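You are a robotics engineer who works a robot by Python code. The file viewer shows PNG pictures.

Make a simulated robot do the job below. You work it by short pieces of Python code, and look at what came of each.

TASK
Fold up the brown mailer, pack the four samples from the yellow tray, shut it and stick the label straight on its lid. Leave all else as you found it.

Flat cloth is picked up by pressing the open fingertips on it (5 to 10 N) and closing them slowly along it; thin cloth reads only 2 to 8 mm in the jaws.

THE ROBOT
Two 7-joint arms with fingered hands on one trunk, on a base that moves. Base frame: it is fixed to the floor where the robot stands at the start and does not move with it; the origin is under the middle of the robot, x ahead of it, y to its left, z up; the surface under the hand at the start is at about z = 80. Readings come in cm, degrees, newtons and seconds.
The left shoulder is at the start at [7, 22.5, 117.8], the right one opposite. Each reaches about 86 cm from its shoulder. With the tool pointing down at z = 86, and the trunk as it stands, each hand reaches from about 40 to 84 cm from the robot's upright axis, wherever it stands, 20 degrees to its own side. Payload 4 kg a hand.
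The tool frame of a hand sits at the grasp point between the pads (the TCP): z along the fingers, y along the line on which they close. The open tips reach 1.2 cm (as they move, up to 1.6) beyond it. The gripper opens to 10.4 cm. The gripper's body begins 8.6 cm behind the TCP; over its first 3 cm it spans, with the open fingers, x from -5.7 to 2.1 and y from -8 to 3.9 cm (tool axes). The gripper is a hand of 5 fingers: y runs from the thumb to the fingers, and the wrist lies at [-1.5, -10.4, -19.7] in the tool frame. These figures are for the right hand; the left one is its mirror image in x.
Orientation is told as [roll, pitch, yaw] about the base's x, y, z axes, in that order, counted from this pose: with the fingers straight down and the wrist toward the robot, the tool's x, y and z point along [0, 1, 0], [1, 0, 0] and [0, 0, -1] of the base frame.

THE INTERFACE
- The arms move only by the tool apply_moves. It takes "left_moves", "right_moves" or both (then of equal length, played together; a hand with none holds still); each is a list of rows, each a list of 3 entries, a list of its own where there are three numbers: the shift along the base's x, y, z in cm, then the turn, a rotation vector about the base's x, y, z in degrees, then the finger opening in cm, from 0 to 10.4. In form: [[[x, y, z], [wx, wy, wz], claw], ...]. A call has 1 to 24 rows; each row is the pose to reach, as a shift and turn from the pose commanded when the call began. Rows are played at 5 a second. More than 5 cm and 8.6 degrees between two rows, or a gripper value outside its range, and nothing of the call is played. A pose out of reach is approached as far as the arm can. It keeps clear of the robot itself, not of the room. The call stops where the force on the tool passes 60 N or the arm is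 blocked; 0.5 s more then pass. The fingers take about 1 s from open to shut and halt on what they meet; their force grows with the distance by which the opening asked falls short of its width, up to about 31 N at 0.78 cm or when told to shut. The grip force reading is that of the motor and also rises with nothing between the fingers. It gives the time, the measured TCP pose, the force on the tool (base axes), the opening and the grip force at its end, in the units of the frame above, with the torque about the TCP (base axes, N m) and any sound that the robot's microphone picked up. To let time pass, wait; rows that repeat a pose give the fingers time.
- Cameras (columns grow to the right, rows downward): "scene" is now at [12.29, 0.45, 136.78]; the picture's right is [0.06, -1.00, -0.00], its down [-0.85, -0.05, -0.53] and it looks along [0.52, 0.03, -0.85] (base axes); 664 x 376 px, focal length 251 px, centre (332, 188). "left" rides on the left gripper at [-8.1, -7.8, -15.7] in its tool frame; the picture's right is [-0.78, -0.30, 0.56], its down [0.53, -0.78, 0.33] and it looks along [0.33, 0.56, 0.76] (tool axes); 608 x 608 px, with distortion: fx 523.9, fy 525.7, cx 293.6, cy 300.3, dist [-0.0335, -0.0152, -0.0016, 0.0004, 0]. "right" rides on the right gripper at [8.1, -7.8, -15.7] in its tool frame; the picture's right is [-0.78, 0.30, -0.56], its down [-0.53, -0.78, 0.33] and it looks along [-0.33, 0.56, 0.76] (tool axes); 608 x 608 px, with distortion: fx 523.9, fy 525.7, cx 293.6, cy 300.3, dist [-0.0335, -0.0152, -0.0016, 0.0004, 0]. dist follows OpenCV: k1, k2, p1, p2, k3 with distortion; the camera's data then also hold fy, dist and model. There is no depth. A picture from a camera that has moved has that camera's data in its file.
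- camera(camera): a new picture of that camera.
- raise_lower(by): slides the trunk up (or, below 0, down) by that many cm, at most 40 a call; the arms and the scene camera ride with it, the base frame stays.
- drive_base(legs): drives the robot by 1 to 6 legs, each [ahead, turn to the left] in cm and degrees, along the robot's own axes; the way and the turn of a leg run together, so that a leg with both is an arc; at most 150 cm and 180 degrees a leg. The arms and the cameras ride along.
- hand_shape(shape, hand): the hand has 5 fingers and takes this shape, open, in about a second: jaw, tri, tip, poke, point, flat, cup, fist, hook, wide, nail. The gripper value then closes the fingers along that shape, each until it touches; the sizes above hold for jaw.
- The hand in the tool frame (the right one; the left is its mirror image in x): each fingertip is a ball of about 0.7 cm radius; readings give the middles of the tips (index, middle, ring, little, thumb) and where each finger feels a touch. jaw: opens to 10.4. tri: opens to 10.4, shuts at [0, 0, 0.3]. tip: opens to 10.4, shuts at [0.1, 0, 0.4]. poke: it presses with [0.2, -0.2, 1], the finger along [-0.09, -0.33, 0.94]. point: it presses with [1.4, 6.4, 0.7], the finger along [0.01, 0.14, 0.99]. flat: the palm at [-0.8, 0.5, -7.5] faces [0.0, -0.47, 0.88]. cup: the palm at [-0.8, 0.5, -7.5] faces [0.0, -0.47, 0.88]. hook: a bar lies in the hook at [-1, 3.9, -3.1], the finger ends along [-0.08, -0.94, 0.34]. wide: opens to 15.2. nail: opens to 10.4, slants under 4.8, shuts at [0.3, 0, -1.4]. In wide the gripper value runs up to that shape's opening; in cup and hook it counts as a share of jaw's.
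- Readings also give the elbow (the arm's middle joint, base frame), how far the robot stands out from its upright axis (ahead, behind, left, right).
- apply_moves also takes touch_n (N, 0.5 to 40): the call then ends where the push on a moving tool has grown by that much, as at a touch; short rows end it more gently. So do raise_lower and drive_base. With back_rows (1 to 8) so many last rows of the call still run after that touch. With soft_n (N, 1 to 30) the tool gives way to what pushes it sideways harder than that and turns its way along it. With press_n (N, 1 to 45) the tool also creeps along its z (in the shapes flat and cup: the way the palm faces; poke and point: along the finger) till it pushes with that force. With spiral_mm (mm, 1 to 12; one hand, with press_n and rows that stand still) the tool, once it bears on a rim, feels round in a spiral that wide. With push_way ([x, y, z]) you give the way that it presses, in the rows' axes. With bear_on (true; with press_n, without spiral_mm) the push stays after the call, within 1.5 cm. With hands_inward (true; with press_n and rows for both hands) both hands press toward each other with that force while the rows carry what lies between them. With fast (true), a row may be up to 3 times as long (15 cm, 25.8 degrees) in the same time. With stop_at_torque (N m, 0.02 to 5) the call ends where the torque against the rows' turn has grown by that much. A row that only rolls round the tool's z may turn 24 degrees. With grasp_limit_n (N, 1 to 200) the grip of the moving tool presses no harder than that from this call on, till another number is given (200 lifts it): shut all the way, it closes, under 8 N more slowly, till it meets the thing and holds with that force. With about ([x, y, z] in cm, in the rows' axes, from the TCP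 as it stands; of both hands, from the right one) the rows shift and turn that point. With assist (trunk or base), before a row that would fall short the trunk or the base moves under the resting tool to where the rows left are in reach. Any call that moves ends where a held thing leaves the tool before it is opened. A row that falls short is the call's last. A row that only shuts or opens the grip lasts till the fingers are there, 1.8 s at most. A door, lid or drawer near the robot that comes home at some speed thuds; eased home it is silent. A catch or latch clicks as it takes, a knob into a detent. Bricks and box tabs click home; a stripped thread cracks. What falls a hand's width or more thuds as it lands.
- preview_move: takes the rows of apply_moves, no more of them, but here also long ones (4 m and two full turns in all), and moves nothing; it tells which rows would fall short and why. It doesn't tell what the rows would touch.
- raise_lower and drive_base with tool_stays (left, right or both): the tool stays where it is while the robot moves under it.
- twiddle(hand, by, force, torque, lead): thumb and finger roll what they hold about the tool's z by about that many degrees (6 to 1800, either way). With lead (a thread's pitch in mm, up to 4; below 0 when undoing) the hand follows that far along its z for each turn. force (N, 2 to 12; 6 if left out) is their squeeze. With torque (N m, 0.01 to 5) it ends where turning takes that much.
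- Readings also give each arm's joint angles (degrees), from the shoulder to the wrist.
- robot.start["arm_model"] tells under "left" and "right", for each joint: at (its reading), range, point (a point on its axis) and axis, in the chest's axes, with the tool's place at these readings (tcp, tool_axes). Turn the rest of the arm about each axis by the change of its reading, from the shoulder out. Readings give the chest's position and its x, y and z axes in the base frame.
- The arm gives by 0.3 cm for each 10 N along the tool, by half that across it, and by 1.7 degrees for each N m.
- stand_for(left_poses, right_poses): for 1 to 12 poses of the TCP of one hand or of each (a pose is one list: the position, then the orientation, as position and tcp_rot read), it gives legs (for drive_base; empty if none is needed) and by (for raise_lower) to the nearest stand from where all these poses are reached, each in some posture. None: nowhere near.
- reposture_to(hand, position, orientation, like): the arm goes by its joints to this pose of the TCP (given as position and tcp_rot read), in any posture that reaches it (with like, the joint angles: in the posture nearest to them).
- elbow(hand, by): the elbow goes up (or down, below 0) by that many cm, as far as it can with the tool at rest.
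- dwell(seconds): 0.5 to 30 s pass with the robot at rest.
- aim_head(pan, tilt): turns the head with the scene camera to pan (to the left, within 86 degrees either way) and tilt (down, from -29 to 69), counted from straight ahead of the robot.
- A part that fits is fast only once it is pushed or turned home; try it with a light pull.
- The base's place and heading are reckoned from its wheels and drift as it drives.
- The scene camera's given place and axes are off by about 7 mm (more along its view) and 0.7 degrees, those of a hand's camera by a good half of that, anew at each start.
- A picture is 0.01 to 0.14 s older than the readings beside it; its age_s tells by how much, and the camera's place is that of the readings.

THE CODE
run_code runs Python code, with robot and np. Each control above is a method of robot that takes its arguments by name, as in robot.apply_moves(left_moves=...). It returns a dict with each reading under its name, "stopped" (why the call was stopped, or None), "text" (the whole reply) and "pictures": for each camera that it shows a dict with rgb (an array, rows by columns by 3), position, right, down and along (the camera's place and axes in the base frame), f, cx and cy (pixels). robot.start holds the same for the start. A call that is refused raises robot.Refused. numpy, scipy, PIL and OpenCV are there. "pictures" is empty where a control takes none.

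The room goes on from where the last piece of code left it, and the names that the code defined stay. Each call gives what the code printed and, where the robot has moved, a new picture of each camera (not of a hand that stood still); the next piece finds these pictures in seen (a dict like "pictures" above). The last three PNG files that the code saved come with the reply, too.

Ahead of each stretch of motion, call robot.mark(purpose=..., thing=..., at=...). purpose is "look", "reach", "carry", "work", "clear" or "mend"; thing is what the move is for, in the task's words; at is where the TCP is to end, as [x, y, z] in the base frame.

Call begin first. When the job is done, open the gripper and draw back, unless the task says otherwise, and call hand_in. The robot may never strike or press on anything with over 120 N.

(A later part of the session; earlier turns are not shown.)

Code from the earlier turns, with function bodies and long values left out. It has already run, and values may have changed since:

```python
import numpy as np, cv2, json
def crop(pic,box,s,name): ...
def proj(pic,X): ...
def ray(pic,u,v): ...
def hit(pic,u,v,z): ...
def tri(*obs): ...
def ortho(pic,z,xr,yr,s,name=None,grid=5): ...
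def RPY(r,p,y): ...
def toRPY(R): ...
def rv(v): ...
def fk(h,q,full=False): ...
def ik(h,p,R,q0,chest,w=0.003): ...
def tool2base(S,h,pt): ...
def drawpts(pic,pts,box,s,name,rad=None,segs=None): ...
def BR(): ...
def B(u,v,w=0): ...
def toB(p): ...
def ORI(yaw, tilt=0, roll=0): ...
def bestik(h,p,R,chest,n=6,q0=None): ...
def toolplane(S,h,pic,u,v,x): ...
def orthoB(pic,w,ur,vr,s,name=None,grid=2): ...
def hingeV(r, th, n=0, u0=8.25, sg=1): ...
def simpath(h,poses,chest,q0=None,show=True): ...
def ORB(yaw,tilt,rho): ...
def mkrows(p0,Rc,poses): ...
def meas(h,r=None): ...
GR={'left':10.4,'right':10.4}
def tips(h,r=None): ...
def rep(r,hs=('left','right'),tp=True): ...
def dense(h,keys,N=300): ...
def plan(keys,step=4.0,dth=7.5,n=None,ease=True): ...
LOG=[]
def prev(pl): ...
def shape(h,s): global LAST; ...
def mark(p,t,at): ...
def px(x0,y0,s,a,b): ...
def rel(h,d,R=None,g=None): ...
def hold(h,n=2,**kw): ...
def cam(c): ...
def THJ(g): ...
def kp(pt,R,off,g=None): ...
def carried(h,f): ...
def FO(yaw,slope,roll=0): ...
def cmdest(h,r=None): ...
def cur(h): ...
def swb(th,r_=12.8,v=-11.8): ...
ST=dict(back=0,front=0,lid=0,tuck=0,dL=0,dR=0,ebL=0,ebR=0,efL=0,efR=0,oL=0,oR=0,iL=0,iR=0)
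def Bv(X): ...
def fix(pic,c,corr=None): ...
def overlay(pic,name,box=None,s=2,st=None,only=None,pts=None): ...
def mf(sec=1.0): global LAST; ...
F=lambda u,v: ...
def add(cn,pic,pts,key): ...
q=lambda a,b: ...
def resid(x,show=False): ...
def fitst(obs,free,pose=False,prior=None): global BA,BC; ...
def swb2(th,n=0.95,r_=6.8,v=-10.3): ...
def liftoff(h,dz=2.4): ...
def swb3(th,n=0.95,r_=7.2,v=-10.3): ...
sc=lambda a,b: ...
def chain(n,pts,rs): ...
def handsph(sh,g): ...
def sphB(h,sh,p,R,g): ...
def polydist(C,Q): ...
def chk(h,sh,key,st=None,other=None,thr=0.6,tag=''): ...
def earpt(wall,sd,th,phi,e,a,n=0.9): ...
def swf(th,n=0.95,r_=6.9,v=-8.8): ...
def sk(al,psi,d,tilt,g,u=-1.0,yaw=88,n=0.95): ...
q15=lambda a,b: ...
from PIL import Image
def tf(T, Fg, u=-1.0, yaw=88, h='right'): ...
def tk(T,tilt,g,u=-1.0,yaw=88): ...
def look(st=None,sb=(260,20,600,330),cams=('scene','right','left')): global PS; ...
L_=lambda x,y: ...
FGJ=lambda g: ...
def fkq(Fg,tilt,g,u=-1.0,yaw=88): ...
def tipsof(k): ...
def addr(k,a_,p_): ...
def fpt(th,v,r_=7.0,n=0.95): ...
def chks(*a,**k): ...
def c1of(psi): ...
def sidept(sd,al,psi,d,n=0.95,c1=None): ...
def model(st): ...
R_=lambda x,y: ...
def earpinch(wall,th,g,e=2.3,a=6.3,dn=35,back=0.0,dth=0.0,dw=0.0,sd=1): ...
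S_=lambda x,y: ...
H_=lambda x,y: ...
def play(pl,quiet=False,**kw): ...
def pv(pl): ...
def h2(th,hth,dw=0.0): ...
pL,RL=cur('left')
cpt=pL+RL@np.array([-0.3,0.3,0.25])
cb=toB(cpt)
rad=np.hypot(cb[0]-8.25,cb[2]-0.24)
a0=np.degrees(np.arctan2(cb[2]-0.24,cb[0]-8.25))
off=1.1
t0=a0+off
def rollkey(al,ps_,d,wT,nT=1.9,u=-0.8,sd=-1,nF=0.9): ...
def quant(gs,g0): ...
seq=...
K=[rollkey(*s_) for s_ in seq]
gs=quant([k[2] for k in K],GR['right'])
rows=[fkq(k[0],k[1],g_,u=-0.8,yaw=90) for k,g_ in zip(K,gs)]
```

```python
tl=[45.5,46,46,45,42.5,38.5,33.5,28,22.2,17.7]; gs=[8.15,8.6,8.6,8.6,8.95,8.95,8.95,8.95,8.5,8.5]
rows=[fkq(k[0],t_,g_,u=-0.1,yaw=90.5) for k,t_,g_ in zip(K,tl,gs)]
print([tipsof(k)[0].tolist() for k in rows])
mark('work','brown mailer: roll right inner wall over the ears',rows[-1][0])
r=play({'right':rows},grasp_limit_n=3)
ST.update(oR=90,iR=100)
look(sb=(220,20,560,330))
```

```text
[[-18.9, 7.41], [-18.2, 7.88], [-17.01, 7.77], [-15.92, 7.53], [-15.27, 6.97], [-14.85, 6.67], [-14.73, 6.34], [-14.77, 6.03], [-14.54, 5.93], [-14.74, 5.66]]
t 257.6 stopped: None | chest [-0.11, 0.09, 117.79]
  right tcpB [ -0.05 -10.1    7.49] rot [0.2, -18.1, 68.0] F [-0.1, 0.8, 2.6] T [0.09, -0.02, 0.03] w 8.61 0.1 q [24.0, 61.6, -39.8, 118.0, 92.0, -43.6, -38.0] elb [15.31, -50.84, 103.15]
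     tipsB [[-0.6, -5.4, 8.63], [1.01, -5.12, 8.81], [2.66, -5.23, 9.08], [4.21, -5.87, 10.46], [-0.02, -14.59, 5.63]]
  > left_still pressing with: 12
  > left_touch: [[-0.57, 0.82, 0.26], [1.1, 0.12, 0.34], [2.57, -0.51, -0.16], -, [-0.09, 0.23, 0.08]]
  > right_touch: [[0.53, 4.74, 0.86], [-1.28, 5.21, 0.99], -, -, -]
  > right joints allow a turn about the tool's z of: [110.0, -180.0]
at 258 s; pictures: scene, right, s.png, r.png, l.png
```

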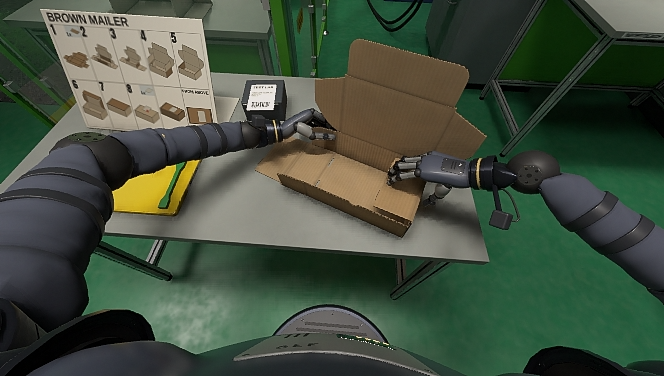

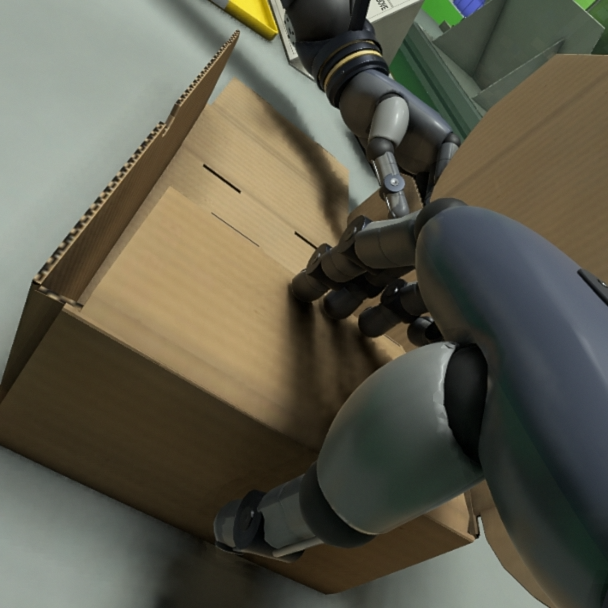

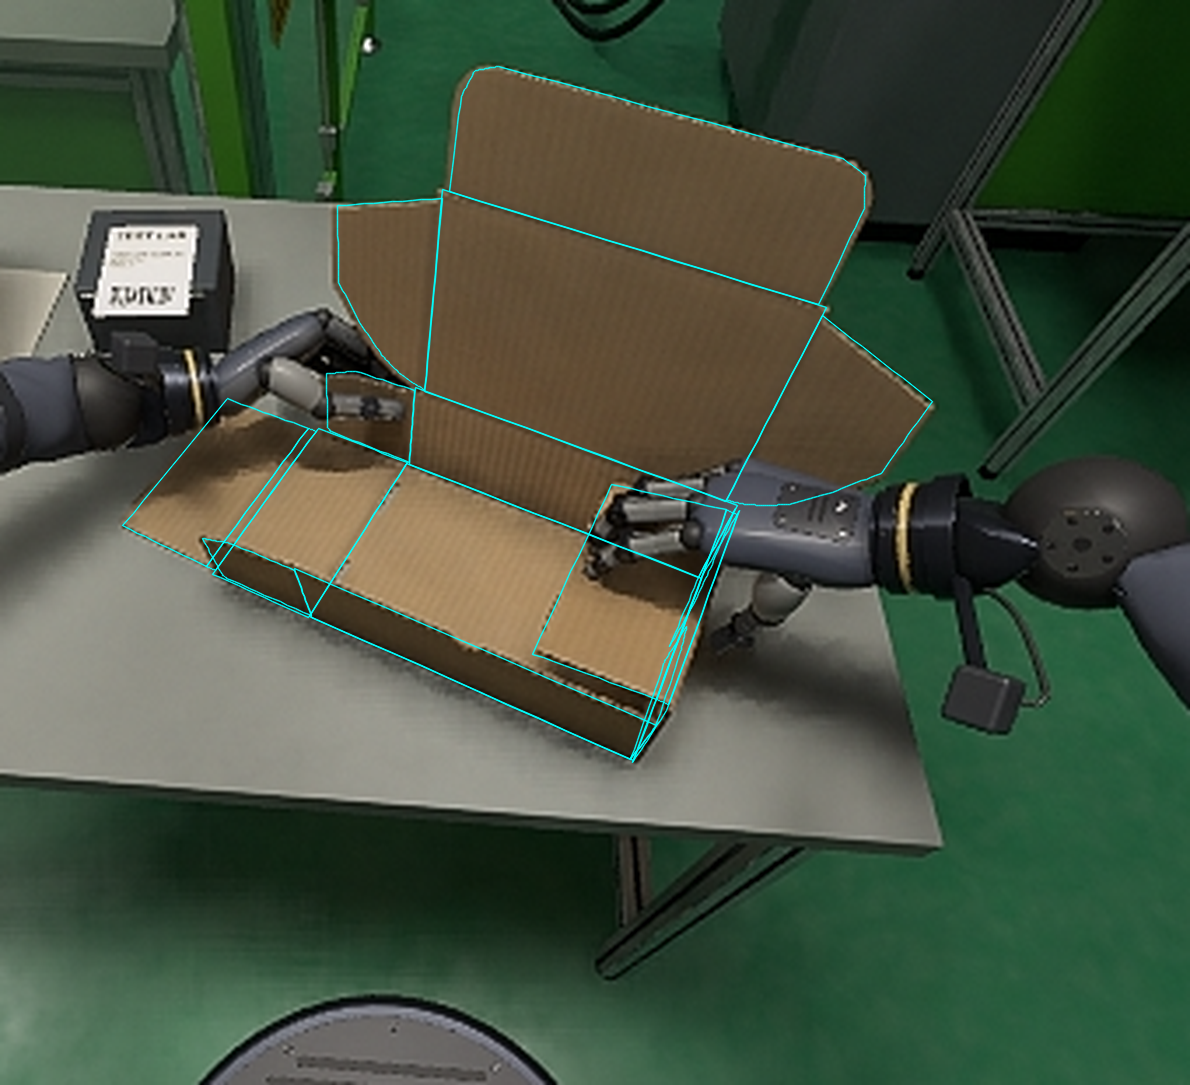

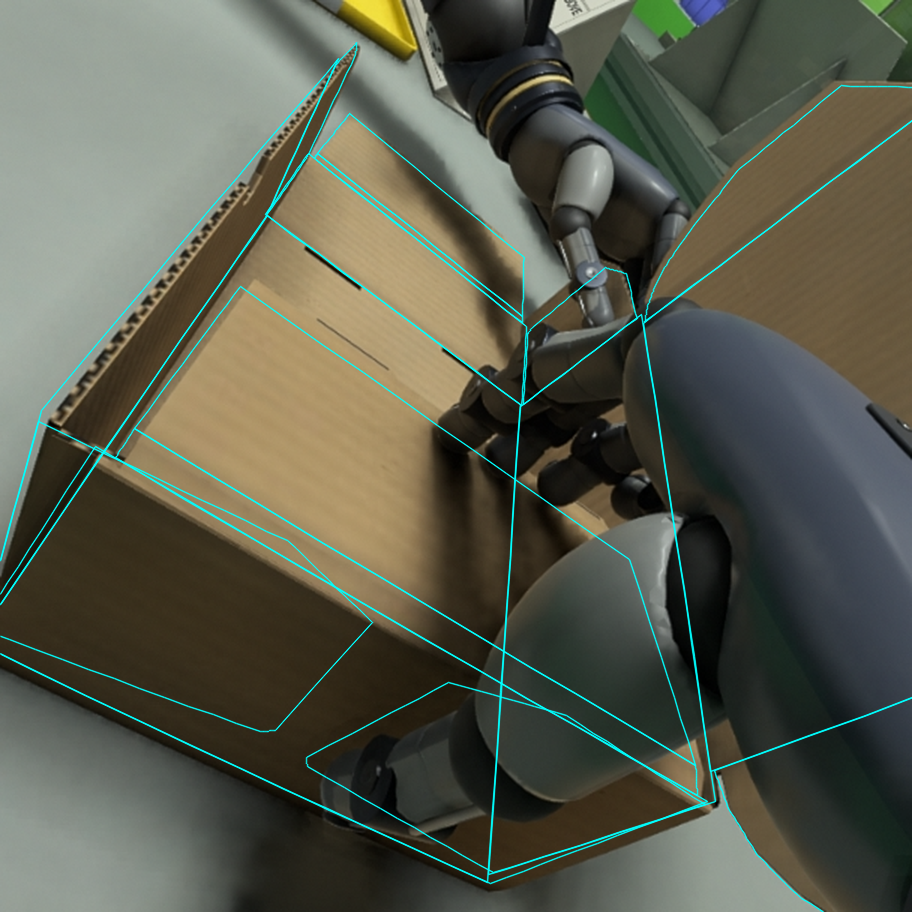

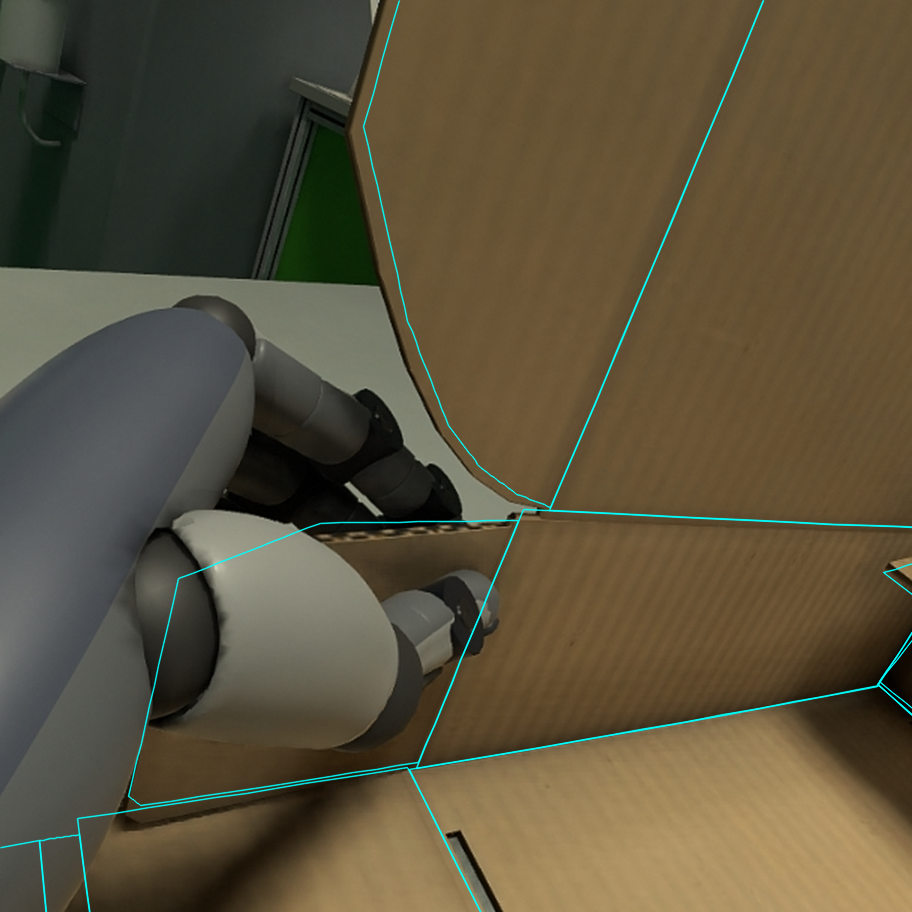

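```python
seq=[(90,109,6.4,5.3,1.9),(90,118,6.35,5.0,1.9),(90,127,6.3,4.7,1.8),(90,135,6.25,4.4,1.8),(90,143,6.2,4.1,1.7),(90,150,6.1,3.9,1.7)]
K=[rollkey(*s_) for s_ in seq]; gs=quant([k[2] for k in K],GR['right'])
rows=[fkq(k[0],k[1],g_,u=-0.1,yaw=90.5) for k,g_ in zip(K,gs)]
for k,s_,kk_ in zip(rows,seq,K):
    print(np.round(toB(k[0]),2),round(kk_[1],1),round(k[2],2),tipsof(k),chks('right','jaw',k,dict(oR=s_[0],iR=s_[1])))
kfin=(B(-0.1,-12.2,4.1),ORI(90.5,0),1.2); print(chks('right','jaw',kfin,dict(oR=90,iR=180)))
if pv({'right':rows+plan({'right':[rows[-1],kfin]})['right'][-2:]}):
    r=play({'right':rows})
    ST.update(oR=90,iR=150)
    look(sb=(220,20,560,330))
```

```text
[ -0.06 -10.03   6.84] 13.0 7.91 (array([-14.48,   5.55]), array([-5.46,  7.52])) iR/idxtip 0.3; iR/midtip 0.3
[ -0.06 -10.16   6.21] 9.3 7.48 (array([-14.48,   5.26]), array([-5.77,  6.56])) iR/idxtip 0.3; iR/midtip 0.3
[ -0.06 -10.32   5.62] 5.8 6.85 (array([-14.38,   4.96]), array([-6.23,  5.66])) iR/idxtip 0.3; iR/mid 0.6; iR/midtip 0.3; iR/ringtip 0.6
[ -0.07 -10.56   5.12] 3.0 6.31 (array([-14.38,   4.67]), array([-6.75,  4.95])) oR/th 0.5; iR/idx 0.6; iR/idxtip 0.3; iR/mid 0.6; iR/midtip 0.3; iR/ringtip 0.6; sR/th 0.5
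[ -0.07 -10.8    4.65] 0.5 5.6 (array([-14.28,   4.38]), array([-7.35,  4.31])) oR/th 0.4; iR/idx 0.6; iR/idxtip 0.3; iR/mid 0.5; iR/midtip 0.3; iR/ringtip 0.5; sR/th 0.4
[ -0.07 -11.1    4.34] -1.6 4.98 (array([-14.28,   4.18]), array([-7.97,  3.88])) oR/th 0.4; iR/idx 0.5; iR/idxtip 0.3; iR/mid 0.5; iR/midtip 0.3; iR/ringtip 0.5; sR/th 0.4
ebR/midtip 0.6; efR/idxtip 0.6; oR/th 0.2; oR/thtip 0.2; iR/idx 0.3; iR/idxtip 0.3; iR/mid 0.3; iR/midtip 0.3; iR/ring 0.3; iR/ringtip 0.3; iR/lit 0.3; iR/littip 0.3
8 rows; every row is in reach
t 259.4 stopped: None | chest [-0.09, 0.11, 117.79]
  right tcpB [ -0.02 -11.14   4.42] rot [0.5, 1.3, 67.8] F [-0.3, 0.5, 2.7] T [0.12, -0.08, -0.01] w 7.83 3.3 q [34.8, 55.2, -48.4, 117.2, 74.0, -62.2, -20.8] elb [19.38, -48.68, 102.02]
     tipsB [[-0.69, -6.78, 4.03], [1.1, -6.33, 3.93], [2.84, -6.93, 4.27], [4.31, -6.75, 5.59], [0.01, -15.59, 4.14]]
  > left_still pressing with: 12
  > left_touch: [[-0.55, 0.76, 0.2], [0.75, 0.22, 0.4], [2.44, -0.45, -0.15], -, [-0.19, 0.2, 0.05]]
  > right_touch: [[0.67, 4.04, 0.78], -, -, -, -]
  > right joints allow a turn about the tool's z of: [100.0, -180.0]
at 261 s; pictures: scene, right, s.png, r.png, l.png
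```

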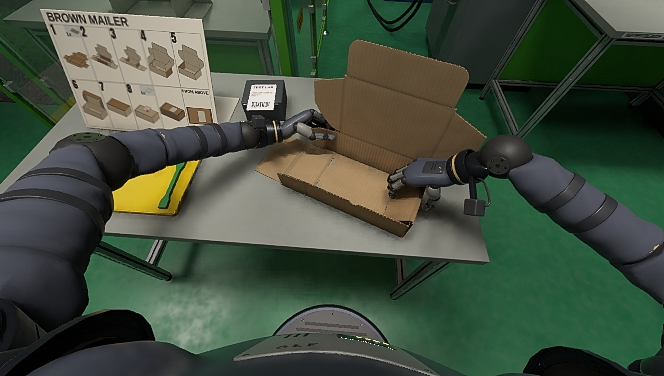

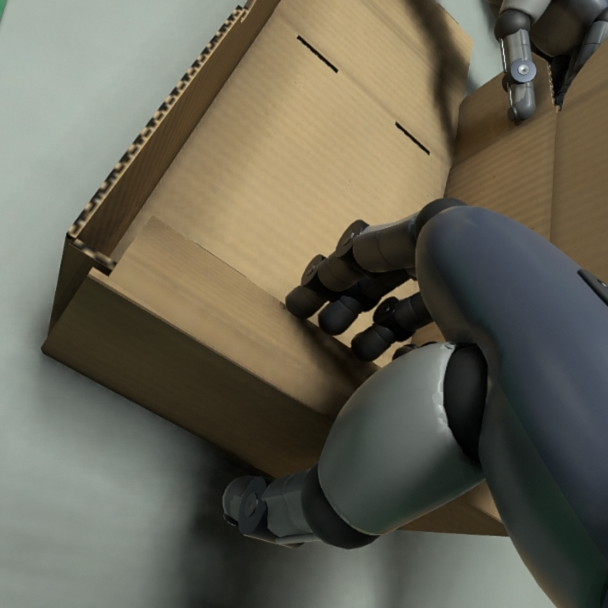

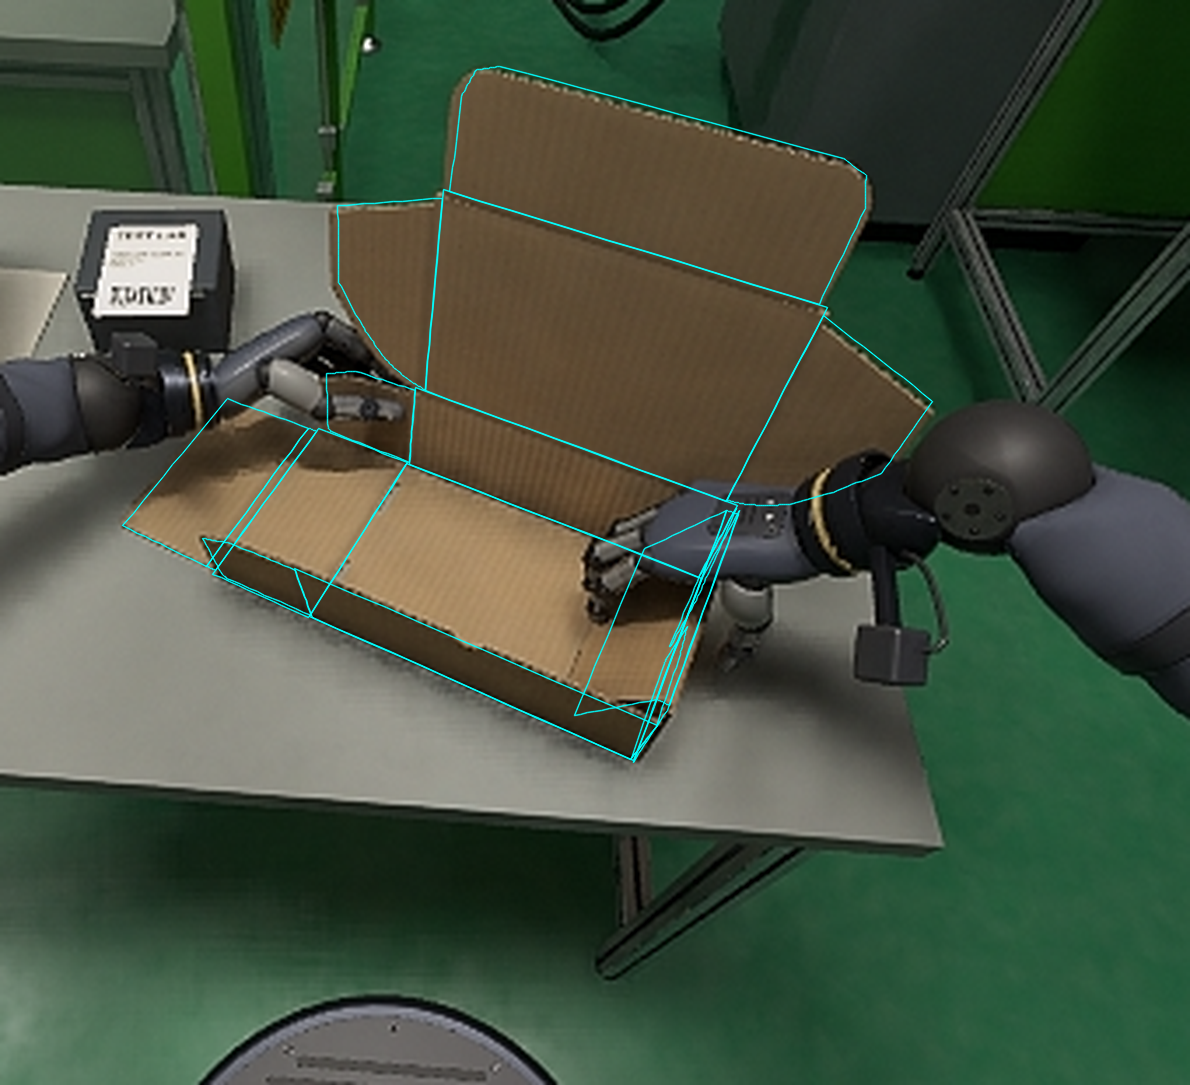

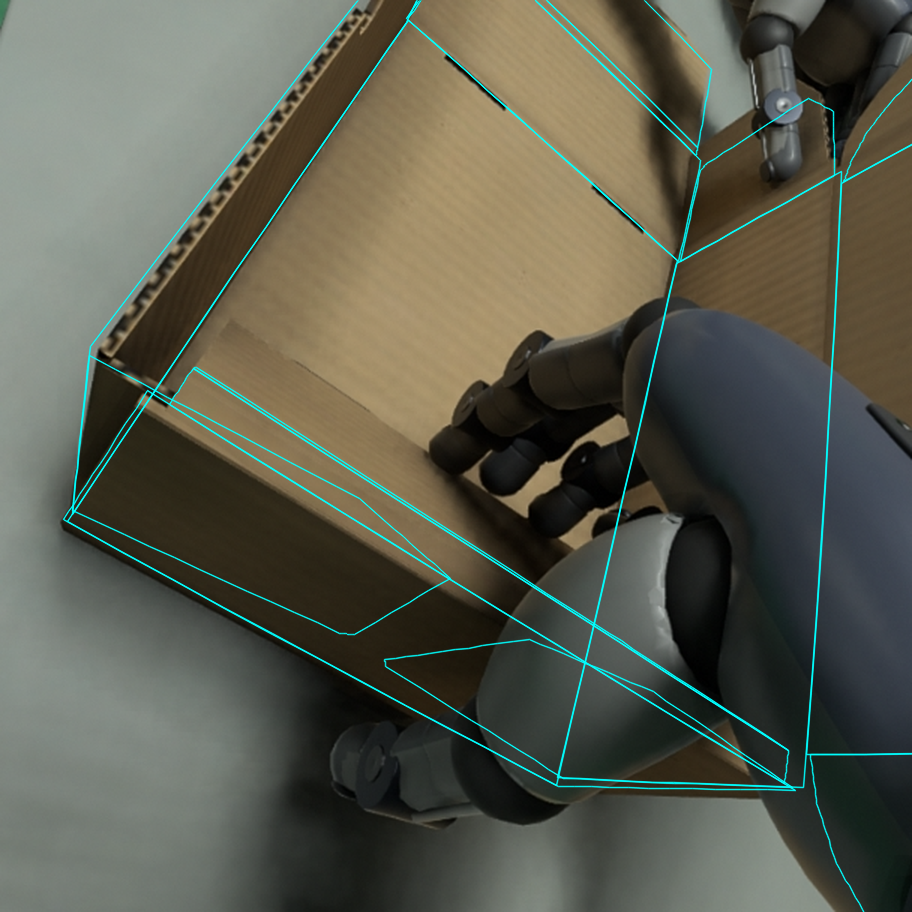

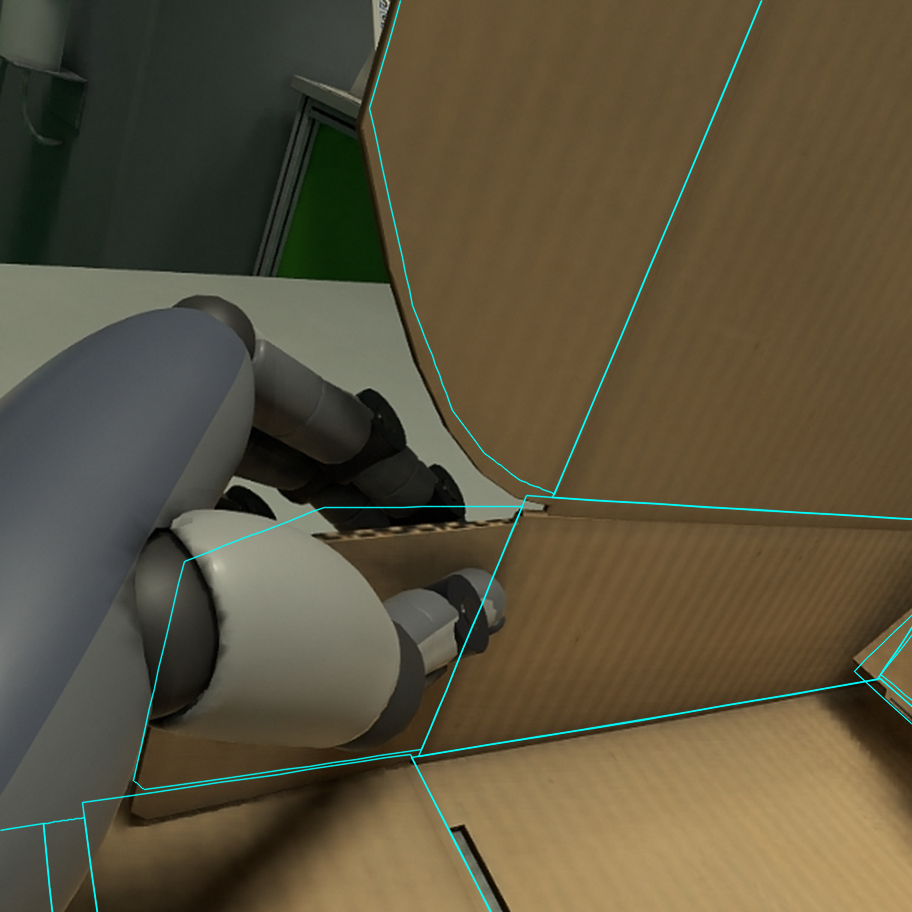

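```python
def pk(vT,vF,w,tilt=0.0,u=-0.1,g=None):
    gg=abs(vF-vT)-1.35
    return (B(u,(vT+vF)/2,w),ORI(90.5,tilt),gg if g is None else g)
rows=[pk(-14.8,-6.9,4.4,-1),pk(-14.1,-7.2,4.35,-1),pk(-14.0,-8.0,4.25),pk(-14.0,-8.8,4.15),pk(-13.95,-9.55,4.1),pk(-13.85,-10.2,4.1),pk(-13.6,-10.8,4.1,g=1.0),pk(-13.55,-10.85,4.1,g=0),pk(-13.55,-10.85,4.1,g=0),pk(-13.55,-10.85,4.1,g=0)]
mark('work','brown mailer: press right inner wall out against the ears',rows[-1][0])
r=play({'right':rows},grasp_limit_n=25)
print([l for l in r['text'].split('\n') if 'sound' in l.lower() or 'click' in l.lower()])
ST.update(oR=90,iR=180)
look(sb=(220,20,560,330))
```

```text
t 265.0 stopped: None | chest [-0.11, 0.06, 117.79]
  right tcpB [ -0.18 -12.47   4.06] rot [0.5, -0.1, 68.3] F [-0.8, -1.4, 0.0] T [-0.04, -0.01, 0.03] w 2.34 13.1 q [32.5, 57.9, -47.4, 117.5, 76.6, -59.3, -24.2] elb [18.35, -49.95, 102.59]
     tipsB [[-0.83, -10.74, 3.65], [1.01, -10.56, 3.65], [2.48, -9.6, 4.08], [3.95, -10.81, 5.18], [-0.24, -14.06, 3.76]]
  > left_mean force: [2.57, -0.23, 11.41]
  > left_still pressing with: 12
  > left_touch: [[-0.67, 0.7, 0.36], [0.9, 0.14, 0.36], [2.44, -0.4, -0.29], -, [-0.21, 0.16, 0.08]]
  > right_mean force: [0.67, 0.56, -0.14]
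  > right_touch: [[0.51, 1.23, 0.46], [-1.26, 1.33, 0.66], -, -, [0.15, -1.11, 0.24]]
  > right joints allow a turn about the tool's z of: [100.0, -180.0]
[]
at 266 s; pictures: scene, right, s.png, r.png, l.png
```

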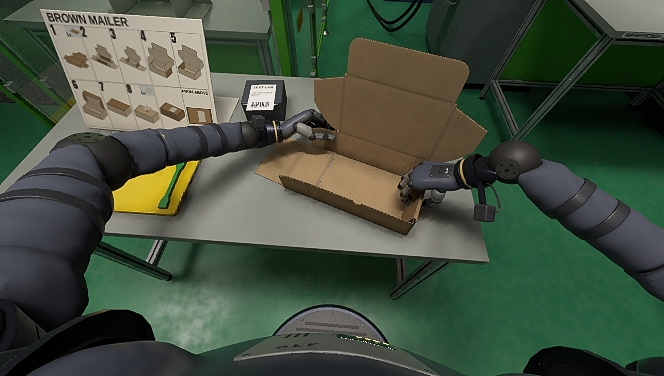

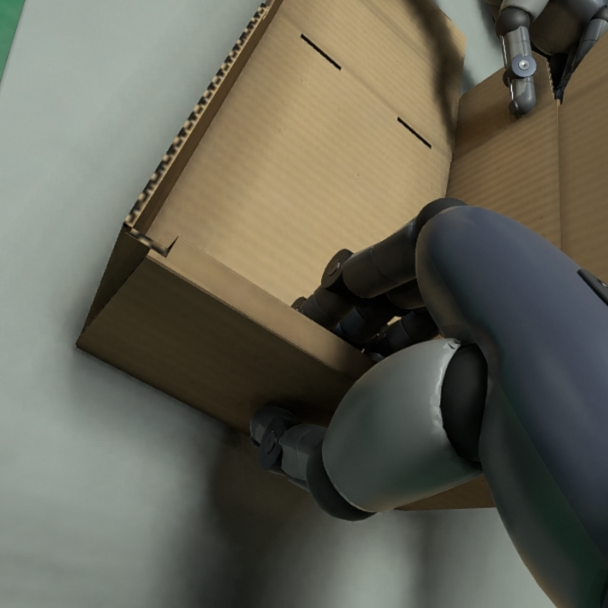

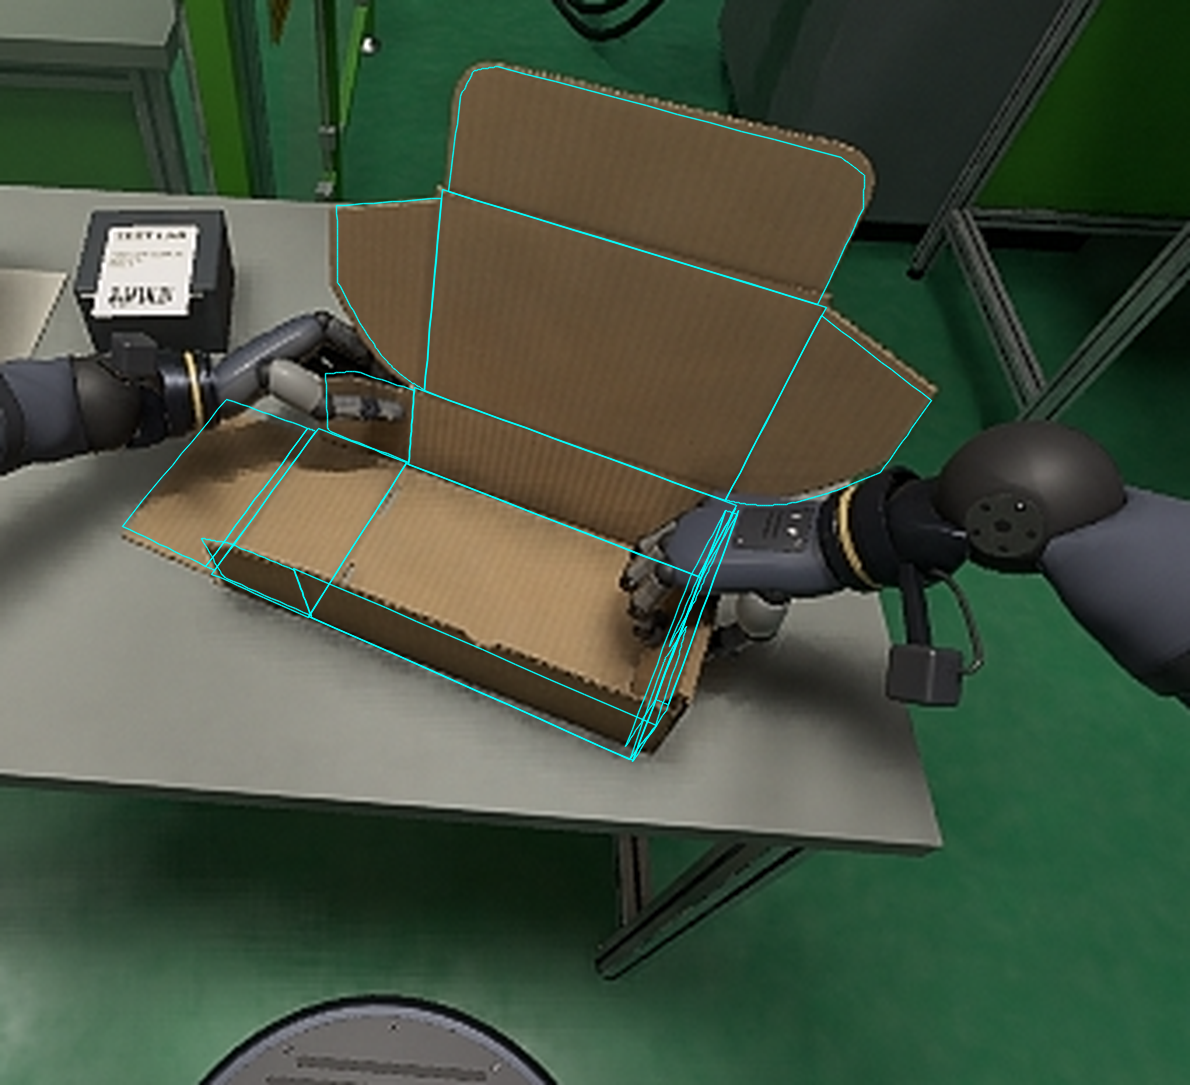

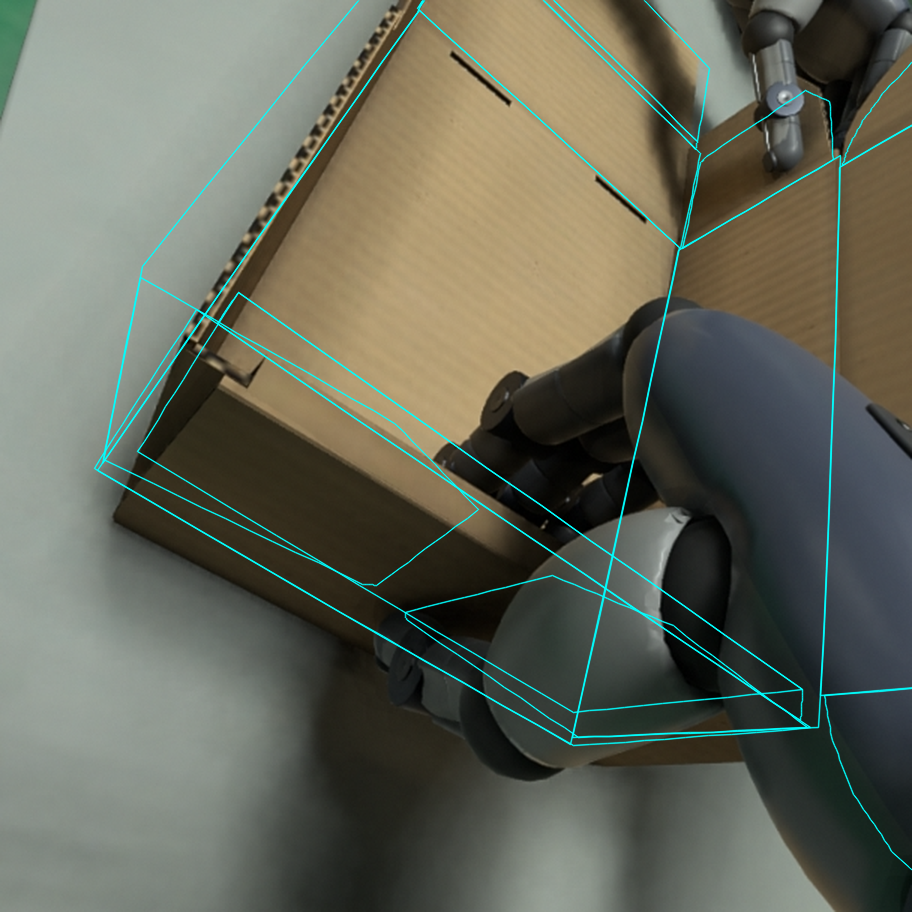

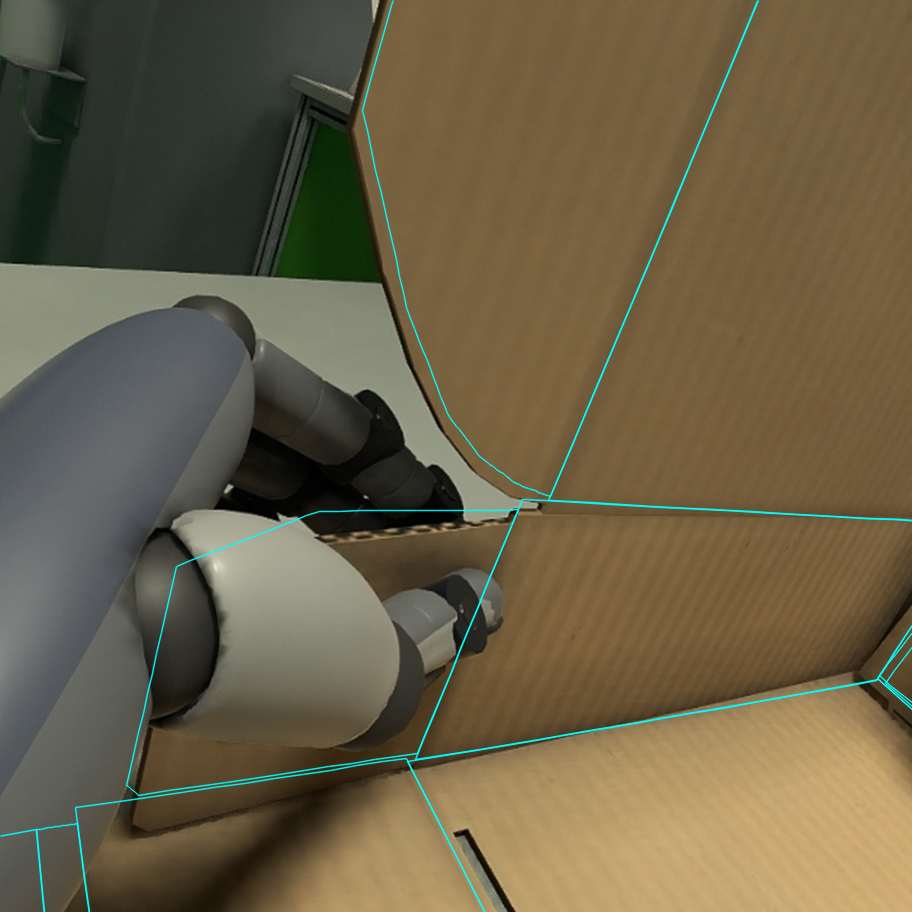

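```python
_=mf(1.0); rep(_,hs=('right',)); print(_['text'][-600:])
PS={c:cam(c) for c in ('scene','left','right')}
crop(PS['left'],(508,380,608,530),7,'l.png'); crop(PS['right'],(40,180,400,460),3.2,'r.png'); crop(PS['scene'],(370,150,460,250),10,'s.png')
```

```text
['left_mean force: [3.77, 0.97, 10.48]', 'left_touch: [[-0.63, 0.68, 0.32], [0.94, 0.09, 0.25], [2.43, -0.51, -0.25], -, [-0.15, 0.13, 0.1]]', 'right_mean force: [-4.69, -5.19, -0.04]', 'right_touch: [[0.65, 0.91, 0.36], [-1.09, 0.91, 0.47], -, [-4.34, 0.78, -1.29], [0.2, -0.64, 0.15]]']
t 266.7 stopped: None | chest [-0.15, 0.02, 117.79]
  right tcpB [ -0.3  -12.56   4.06] rot [0.6, 0.1, 68.5] F [-5.1, -6.0, -0.5] T [-0.03, 0.08, 0.01] w 1.53 25.3 q [32.4, 58.1, -47.4, 117.5, 76.7, -59.5, -24.3] elb [18.18, -49.57, 103.05]
     tipsB [[-0.9, -11.32, 3.78], [0.86, -11.18, 3.84], [2.33, -10.91, 4.1], [3.9, -11.18, 5.19], [-0.51, -13.7, 3.99]]
  > left_mean force: [3.77, 0.97, 10.48]
  > left_still pressing with: 12
  > left_touch: [[-0.63, 0.68, 0.32], [0.94, 0.09, 0.25], [2.43, -0.51, -0.25], -, [-0.15, 0.13, 0.1]]
  > right_mean force: [-4.69, -5.19, -0.04]
  > right_touch: [[0.65, 0.91, 0.36], [-1.09, 0.91, 0.47], -, [-4.34, 0.78, -1.29], [0.2, -0.64, 0.15]]
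e: jaw
right_fingertips: [[0.58, 1.25, 0.28], [-1.18, 1.36, 0.21], [-2.65, 1.61, -0.07], [-4.2, 1.32, -1.18], [0.23, -1.14, 0.07]]
right_touch: [[0.65, 0.91, 0.36], [-1.09, 0.91, 0.47], -, [-4.34, 0.78, -1.29], [0.2, -0.64, 0.15]]
right_joint angles: [32.4, 58.1, -47.4, 117.5, 76.7, -59.5, -24.3]
right_elbow: [18.18, -49.57, 103.05]
trunk travel left (down, up): [-67.4, 26.6]
robot x, y, heading: [0.06, -0.21, -0.1]
stands out: [67.1, 27.0, 45.6, 57.7]
chest position: [-0.15, 0.02, 117.79]
chest axes: [[1.0, 0.0, 0.0014], [0.0, 1.0, 0.0007], [-0.0014, -0.0007, 1.0]]
head pan, tilt: [3.6, 58.3]
at 267 s; pictures: scene, right, l.png, r.png, s.png
```

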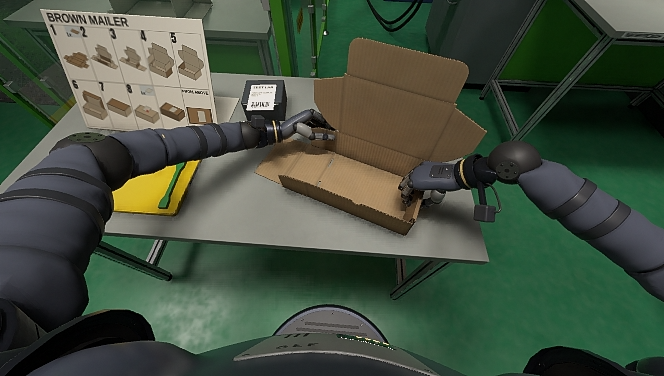

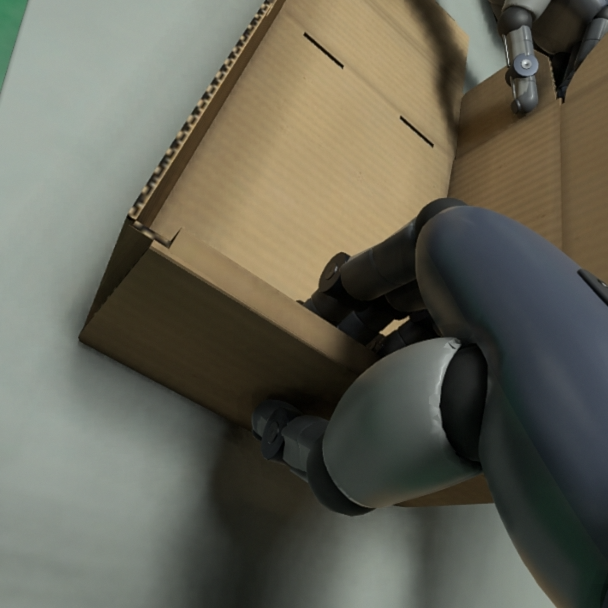

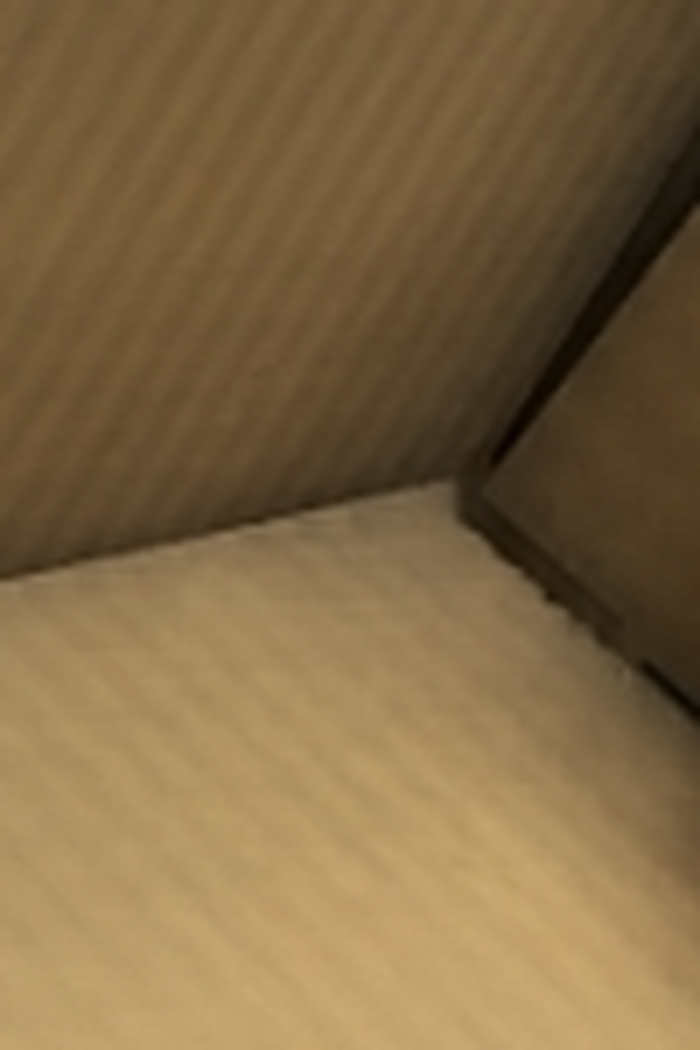

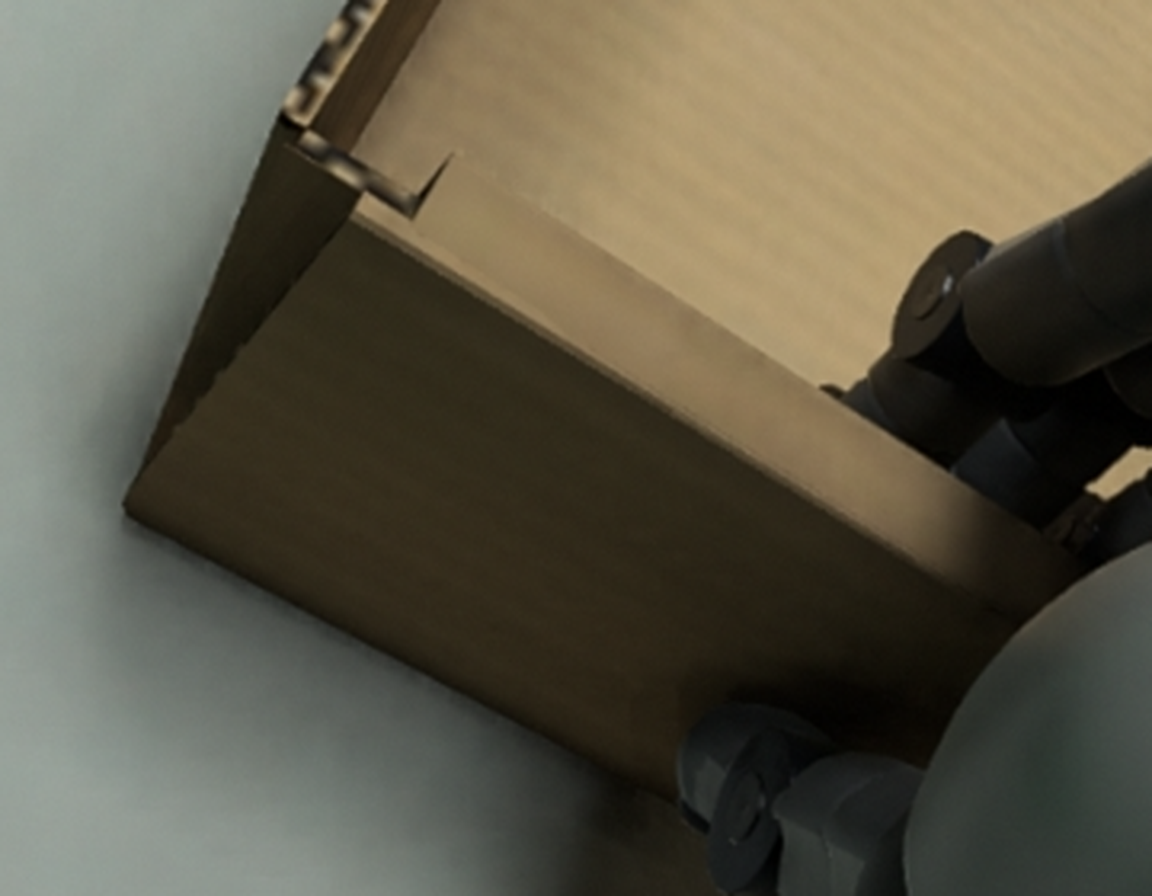

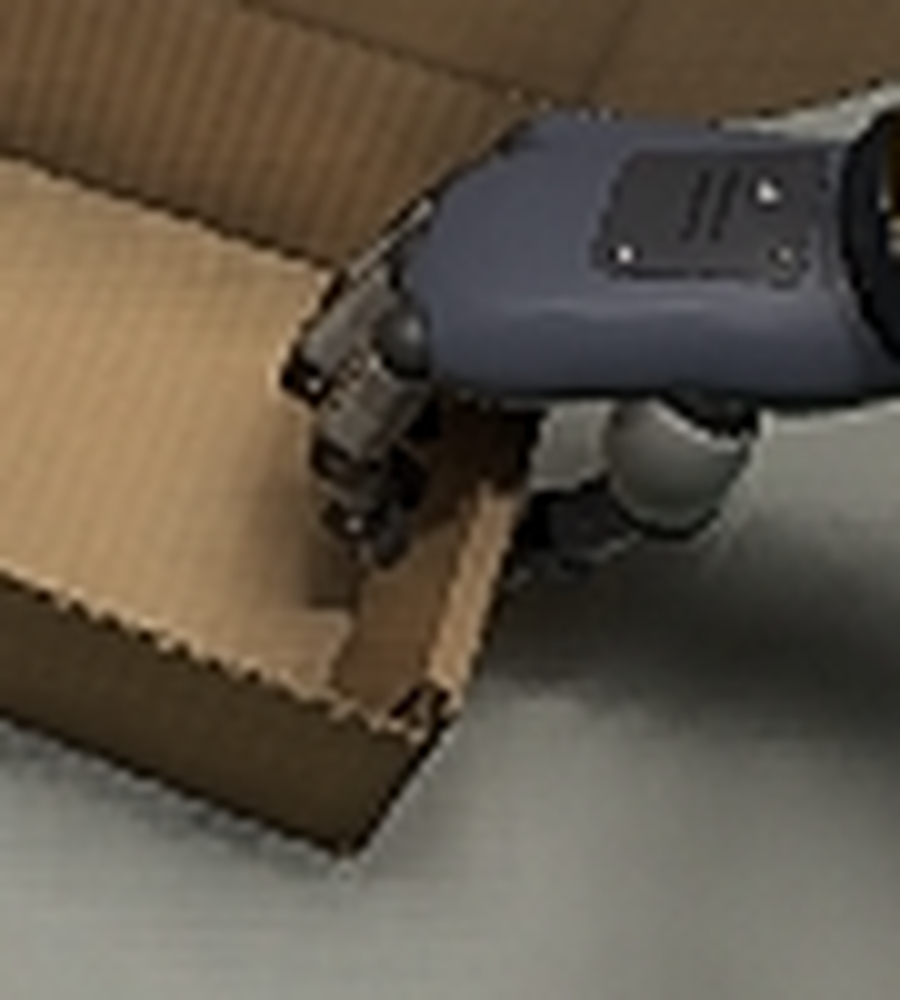

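```python
def snd(r): 
    s_=[l for l in r['text'].split('\n') if any(w in l.lower() for w in ('sound','click','heard','thud','micro'))]
    return s_
print([snd(x) for x in LOG[-3:]], snd(_))
mark('work','brown mailer: press right wall top down so the tabs click',B(-0.2,-12.5,3.5))
pR,RR=cur('right'); k=(pR+BR()@np.array([-0.1,-0.15,0]),RR,0)
r=play({'right':[k]*7},press_n=14,push_way=[0,0,-1],grasp_limit_n=31)
print(snd(r))
```

```text
[[], [], []] []
t 268.3 stopped: None | chest [-0.2, 0.04, 117.82]
  right tcpB [ -0.24 -12.64   3.72] rot [-0.1, -0.3, 68.3] F [-4.8, -7.5, 14.5] T [-0.03, 0.01, 0.15] w 1.43 30.7 q [31.6, 58.4, -47.4, 117.6, 76.0, -58.2, -24.6] elb [17.88, -49.88, 102.45]
     tipsB [[-0.89, -11.41, 3.41], [0.84, -11.34, 3.35], [2.5, -11.24, 3.81], [3.91, -11.35, 4.92], [-0.37, -13.58, 3.7]]
  > left_mean force: [4.48, 2.12, 10.53]
  > left_still pressing with: 12
  > left_touch: [[-0.61, 0.69, 0.35], [0.88, 0.08, 0.3], [2.43, -0.59, -0.19], -, [-0.21, 0.19, 0.1]]
  > right_mean force: [-5.09, -7.41, 13.05]
  > right_touch: [[0.55, 0.8, 0.25], [-1.12, 0.74, 0.28], [-2.78, 0.78, 0.05], [-4.37, 0.85, -1.21], [0.18, -0.53, 0.0]]
  > right joints allow a turn about the tool's z of: [100.0, -180.0]
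[]
at 268 s; pictures: scene, right
```

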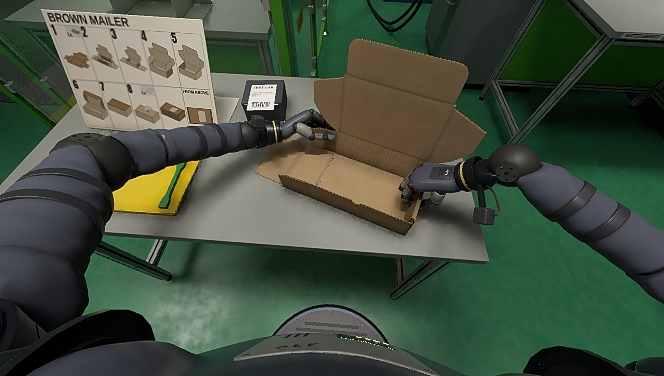

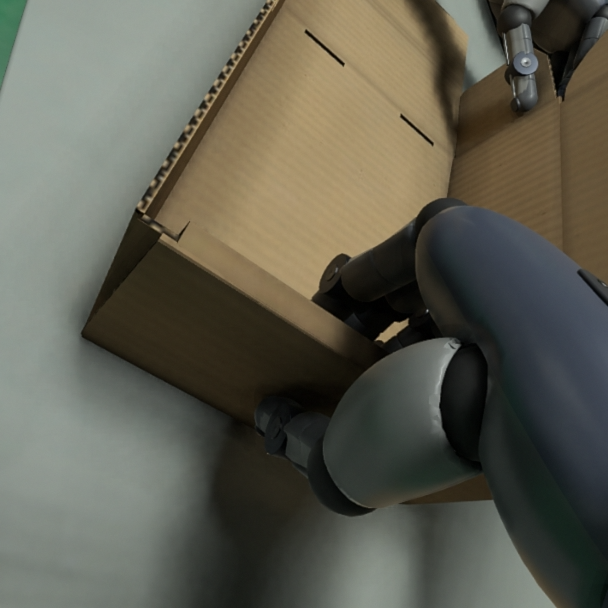

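```python
print(list(r.keys()))
PS={c:cam(c) for c in ('scene','left','right')}
im=Image.fromarray(PS['left']['rgb']).crop((528,400,608,520)).resize((800,1200),Image.BICUBIC)
im=Image.fromarray(np.clip((np.array(im)/255.)**0.6*255,0,255).astype('uint8')); im.save('l.png')
im=Image.fromarray(PS['right']['rgb']).crop((70,180,230,350)).resize((1120,1190),Image.BICUBIC)
im=Image.fromarray(np.clip((np.array(im)/255.)**0.6*255,0,255).astype('uint8')); im.save('r.png')
crop(PS['scene'],(380,180,440,240),16,'s.png')
```

```text
['stopped', 'text', 'clock', 'left_position', 'left_tcp_rot', 'left_ft_force', 'left_mean force', 'left_still pressing with', 'left_ft_torque', 'left_gripper_width', 'left_gripper_force', 'left_shape', 'left_fingertips', 'left_touch', 'left_joint angles', 'left_elbow', 'right_position', 'right_tcp_rot', 'right_ft_force', 'right_mean force', 'right_ft_torque', 'right_gripper_width', 'right_gripper_force', 'right_shape', 'right_fingertips', 'right_touch', 'right_joint angles', 'right_elbow', "right joints allow a turn about the tool's z of", 'trunk travel left (down, up)', 'robot x, y, heading', 'stands out', 'chest position', 'chest axes', 'head pan, tilt', 'pictures']
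at 268 s; pictures: l.png, r.png, s.png
```

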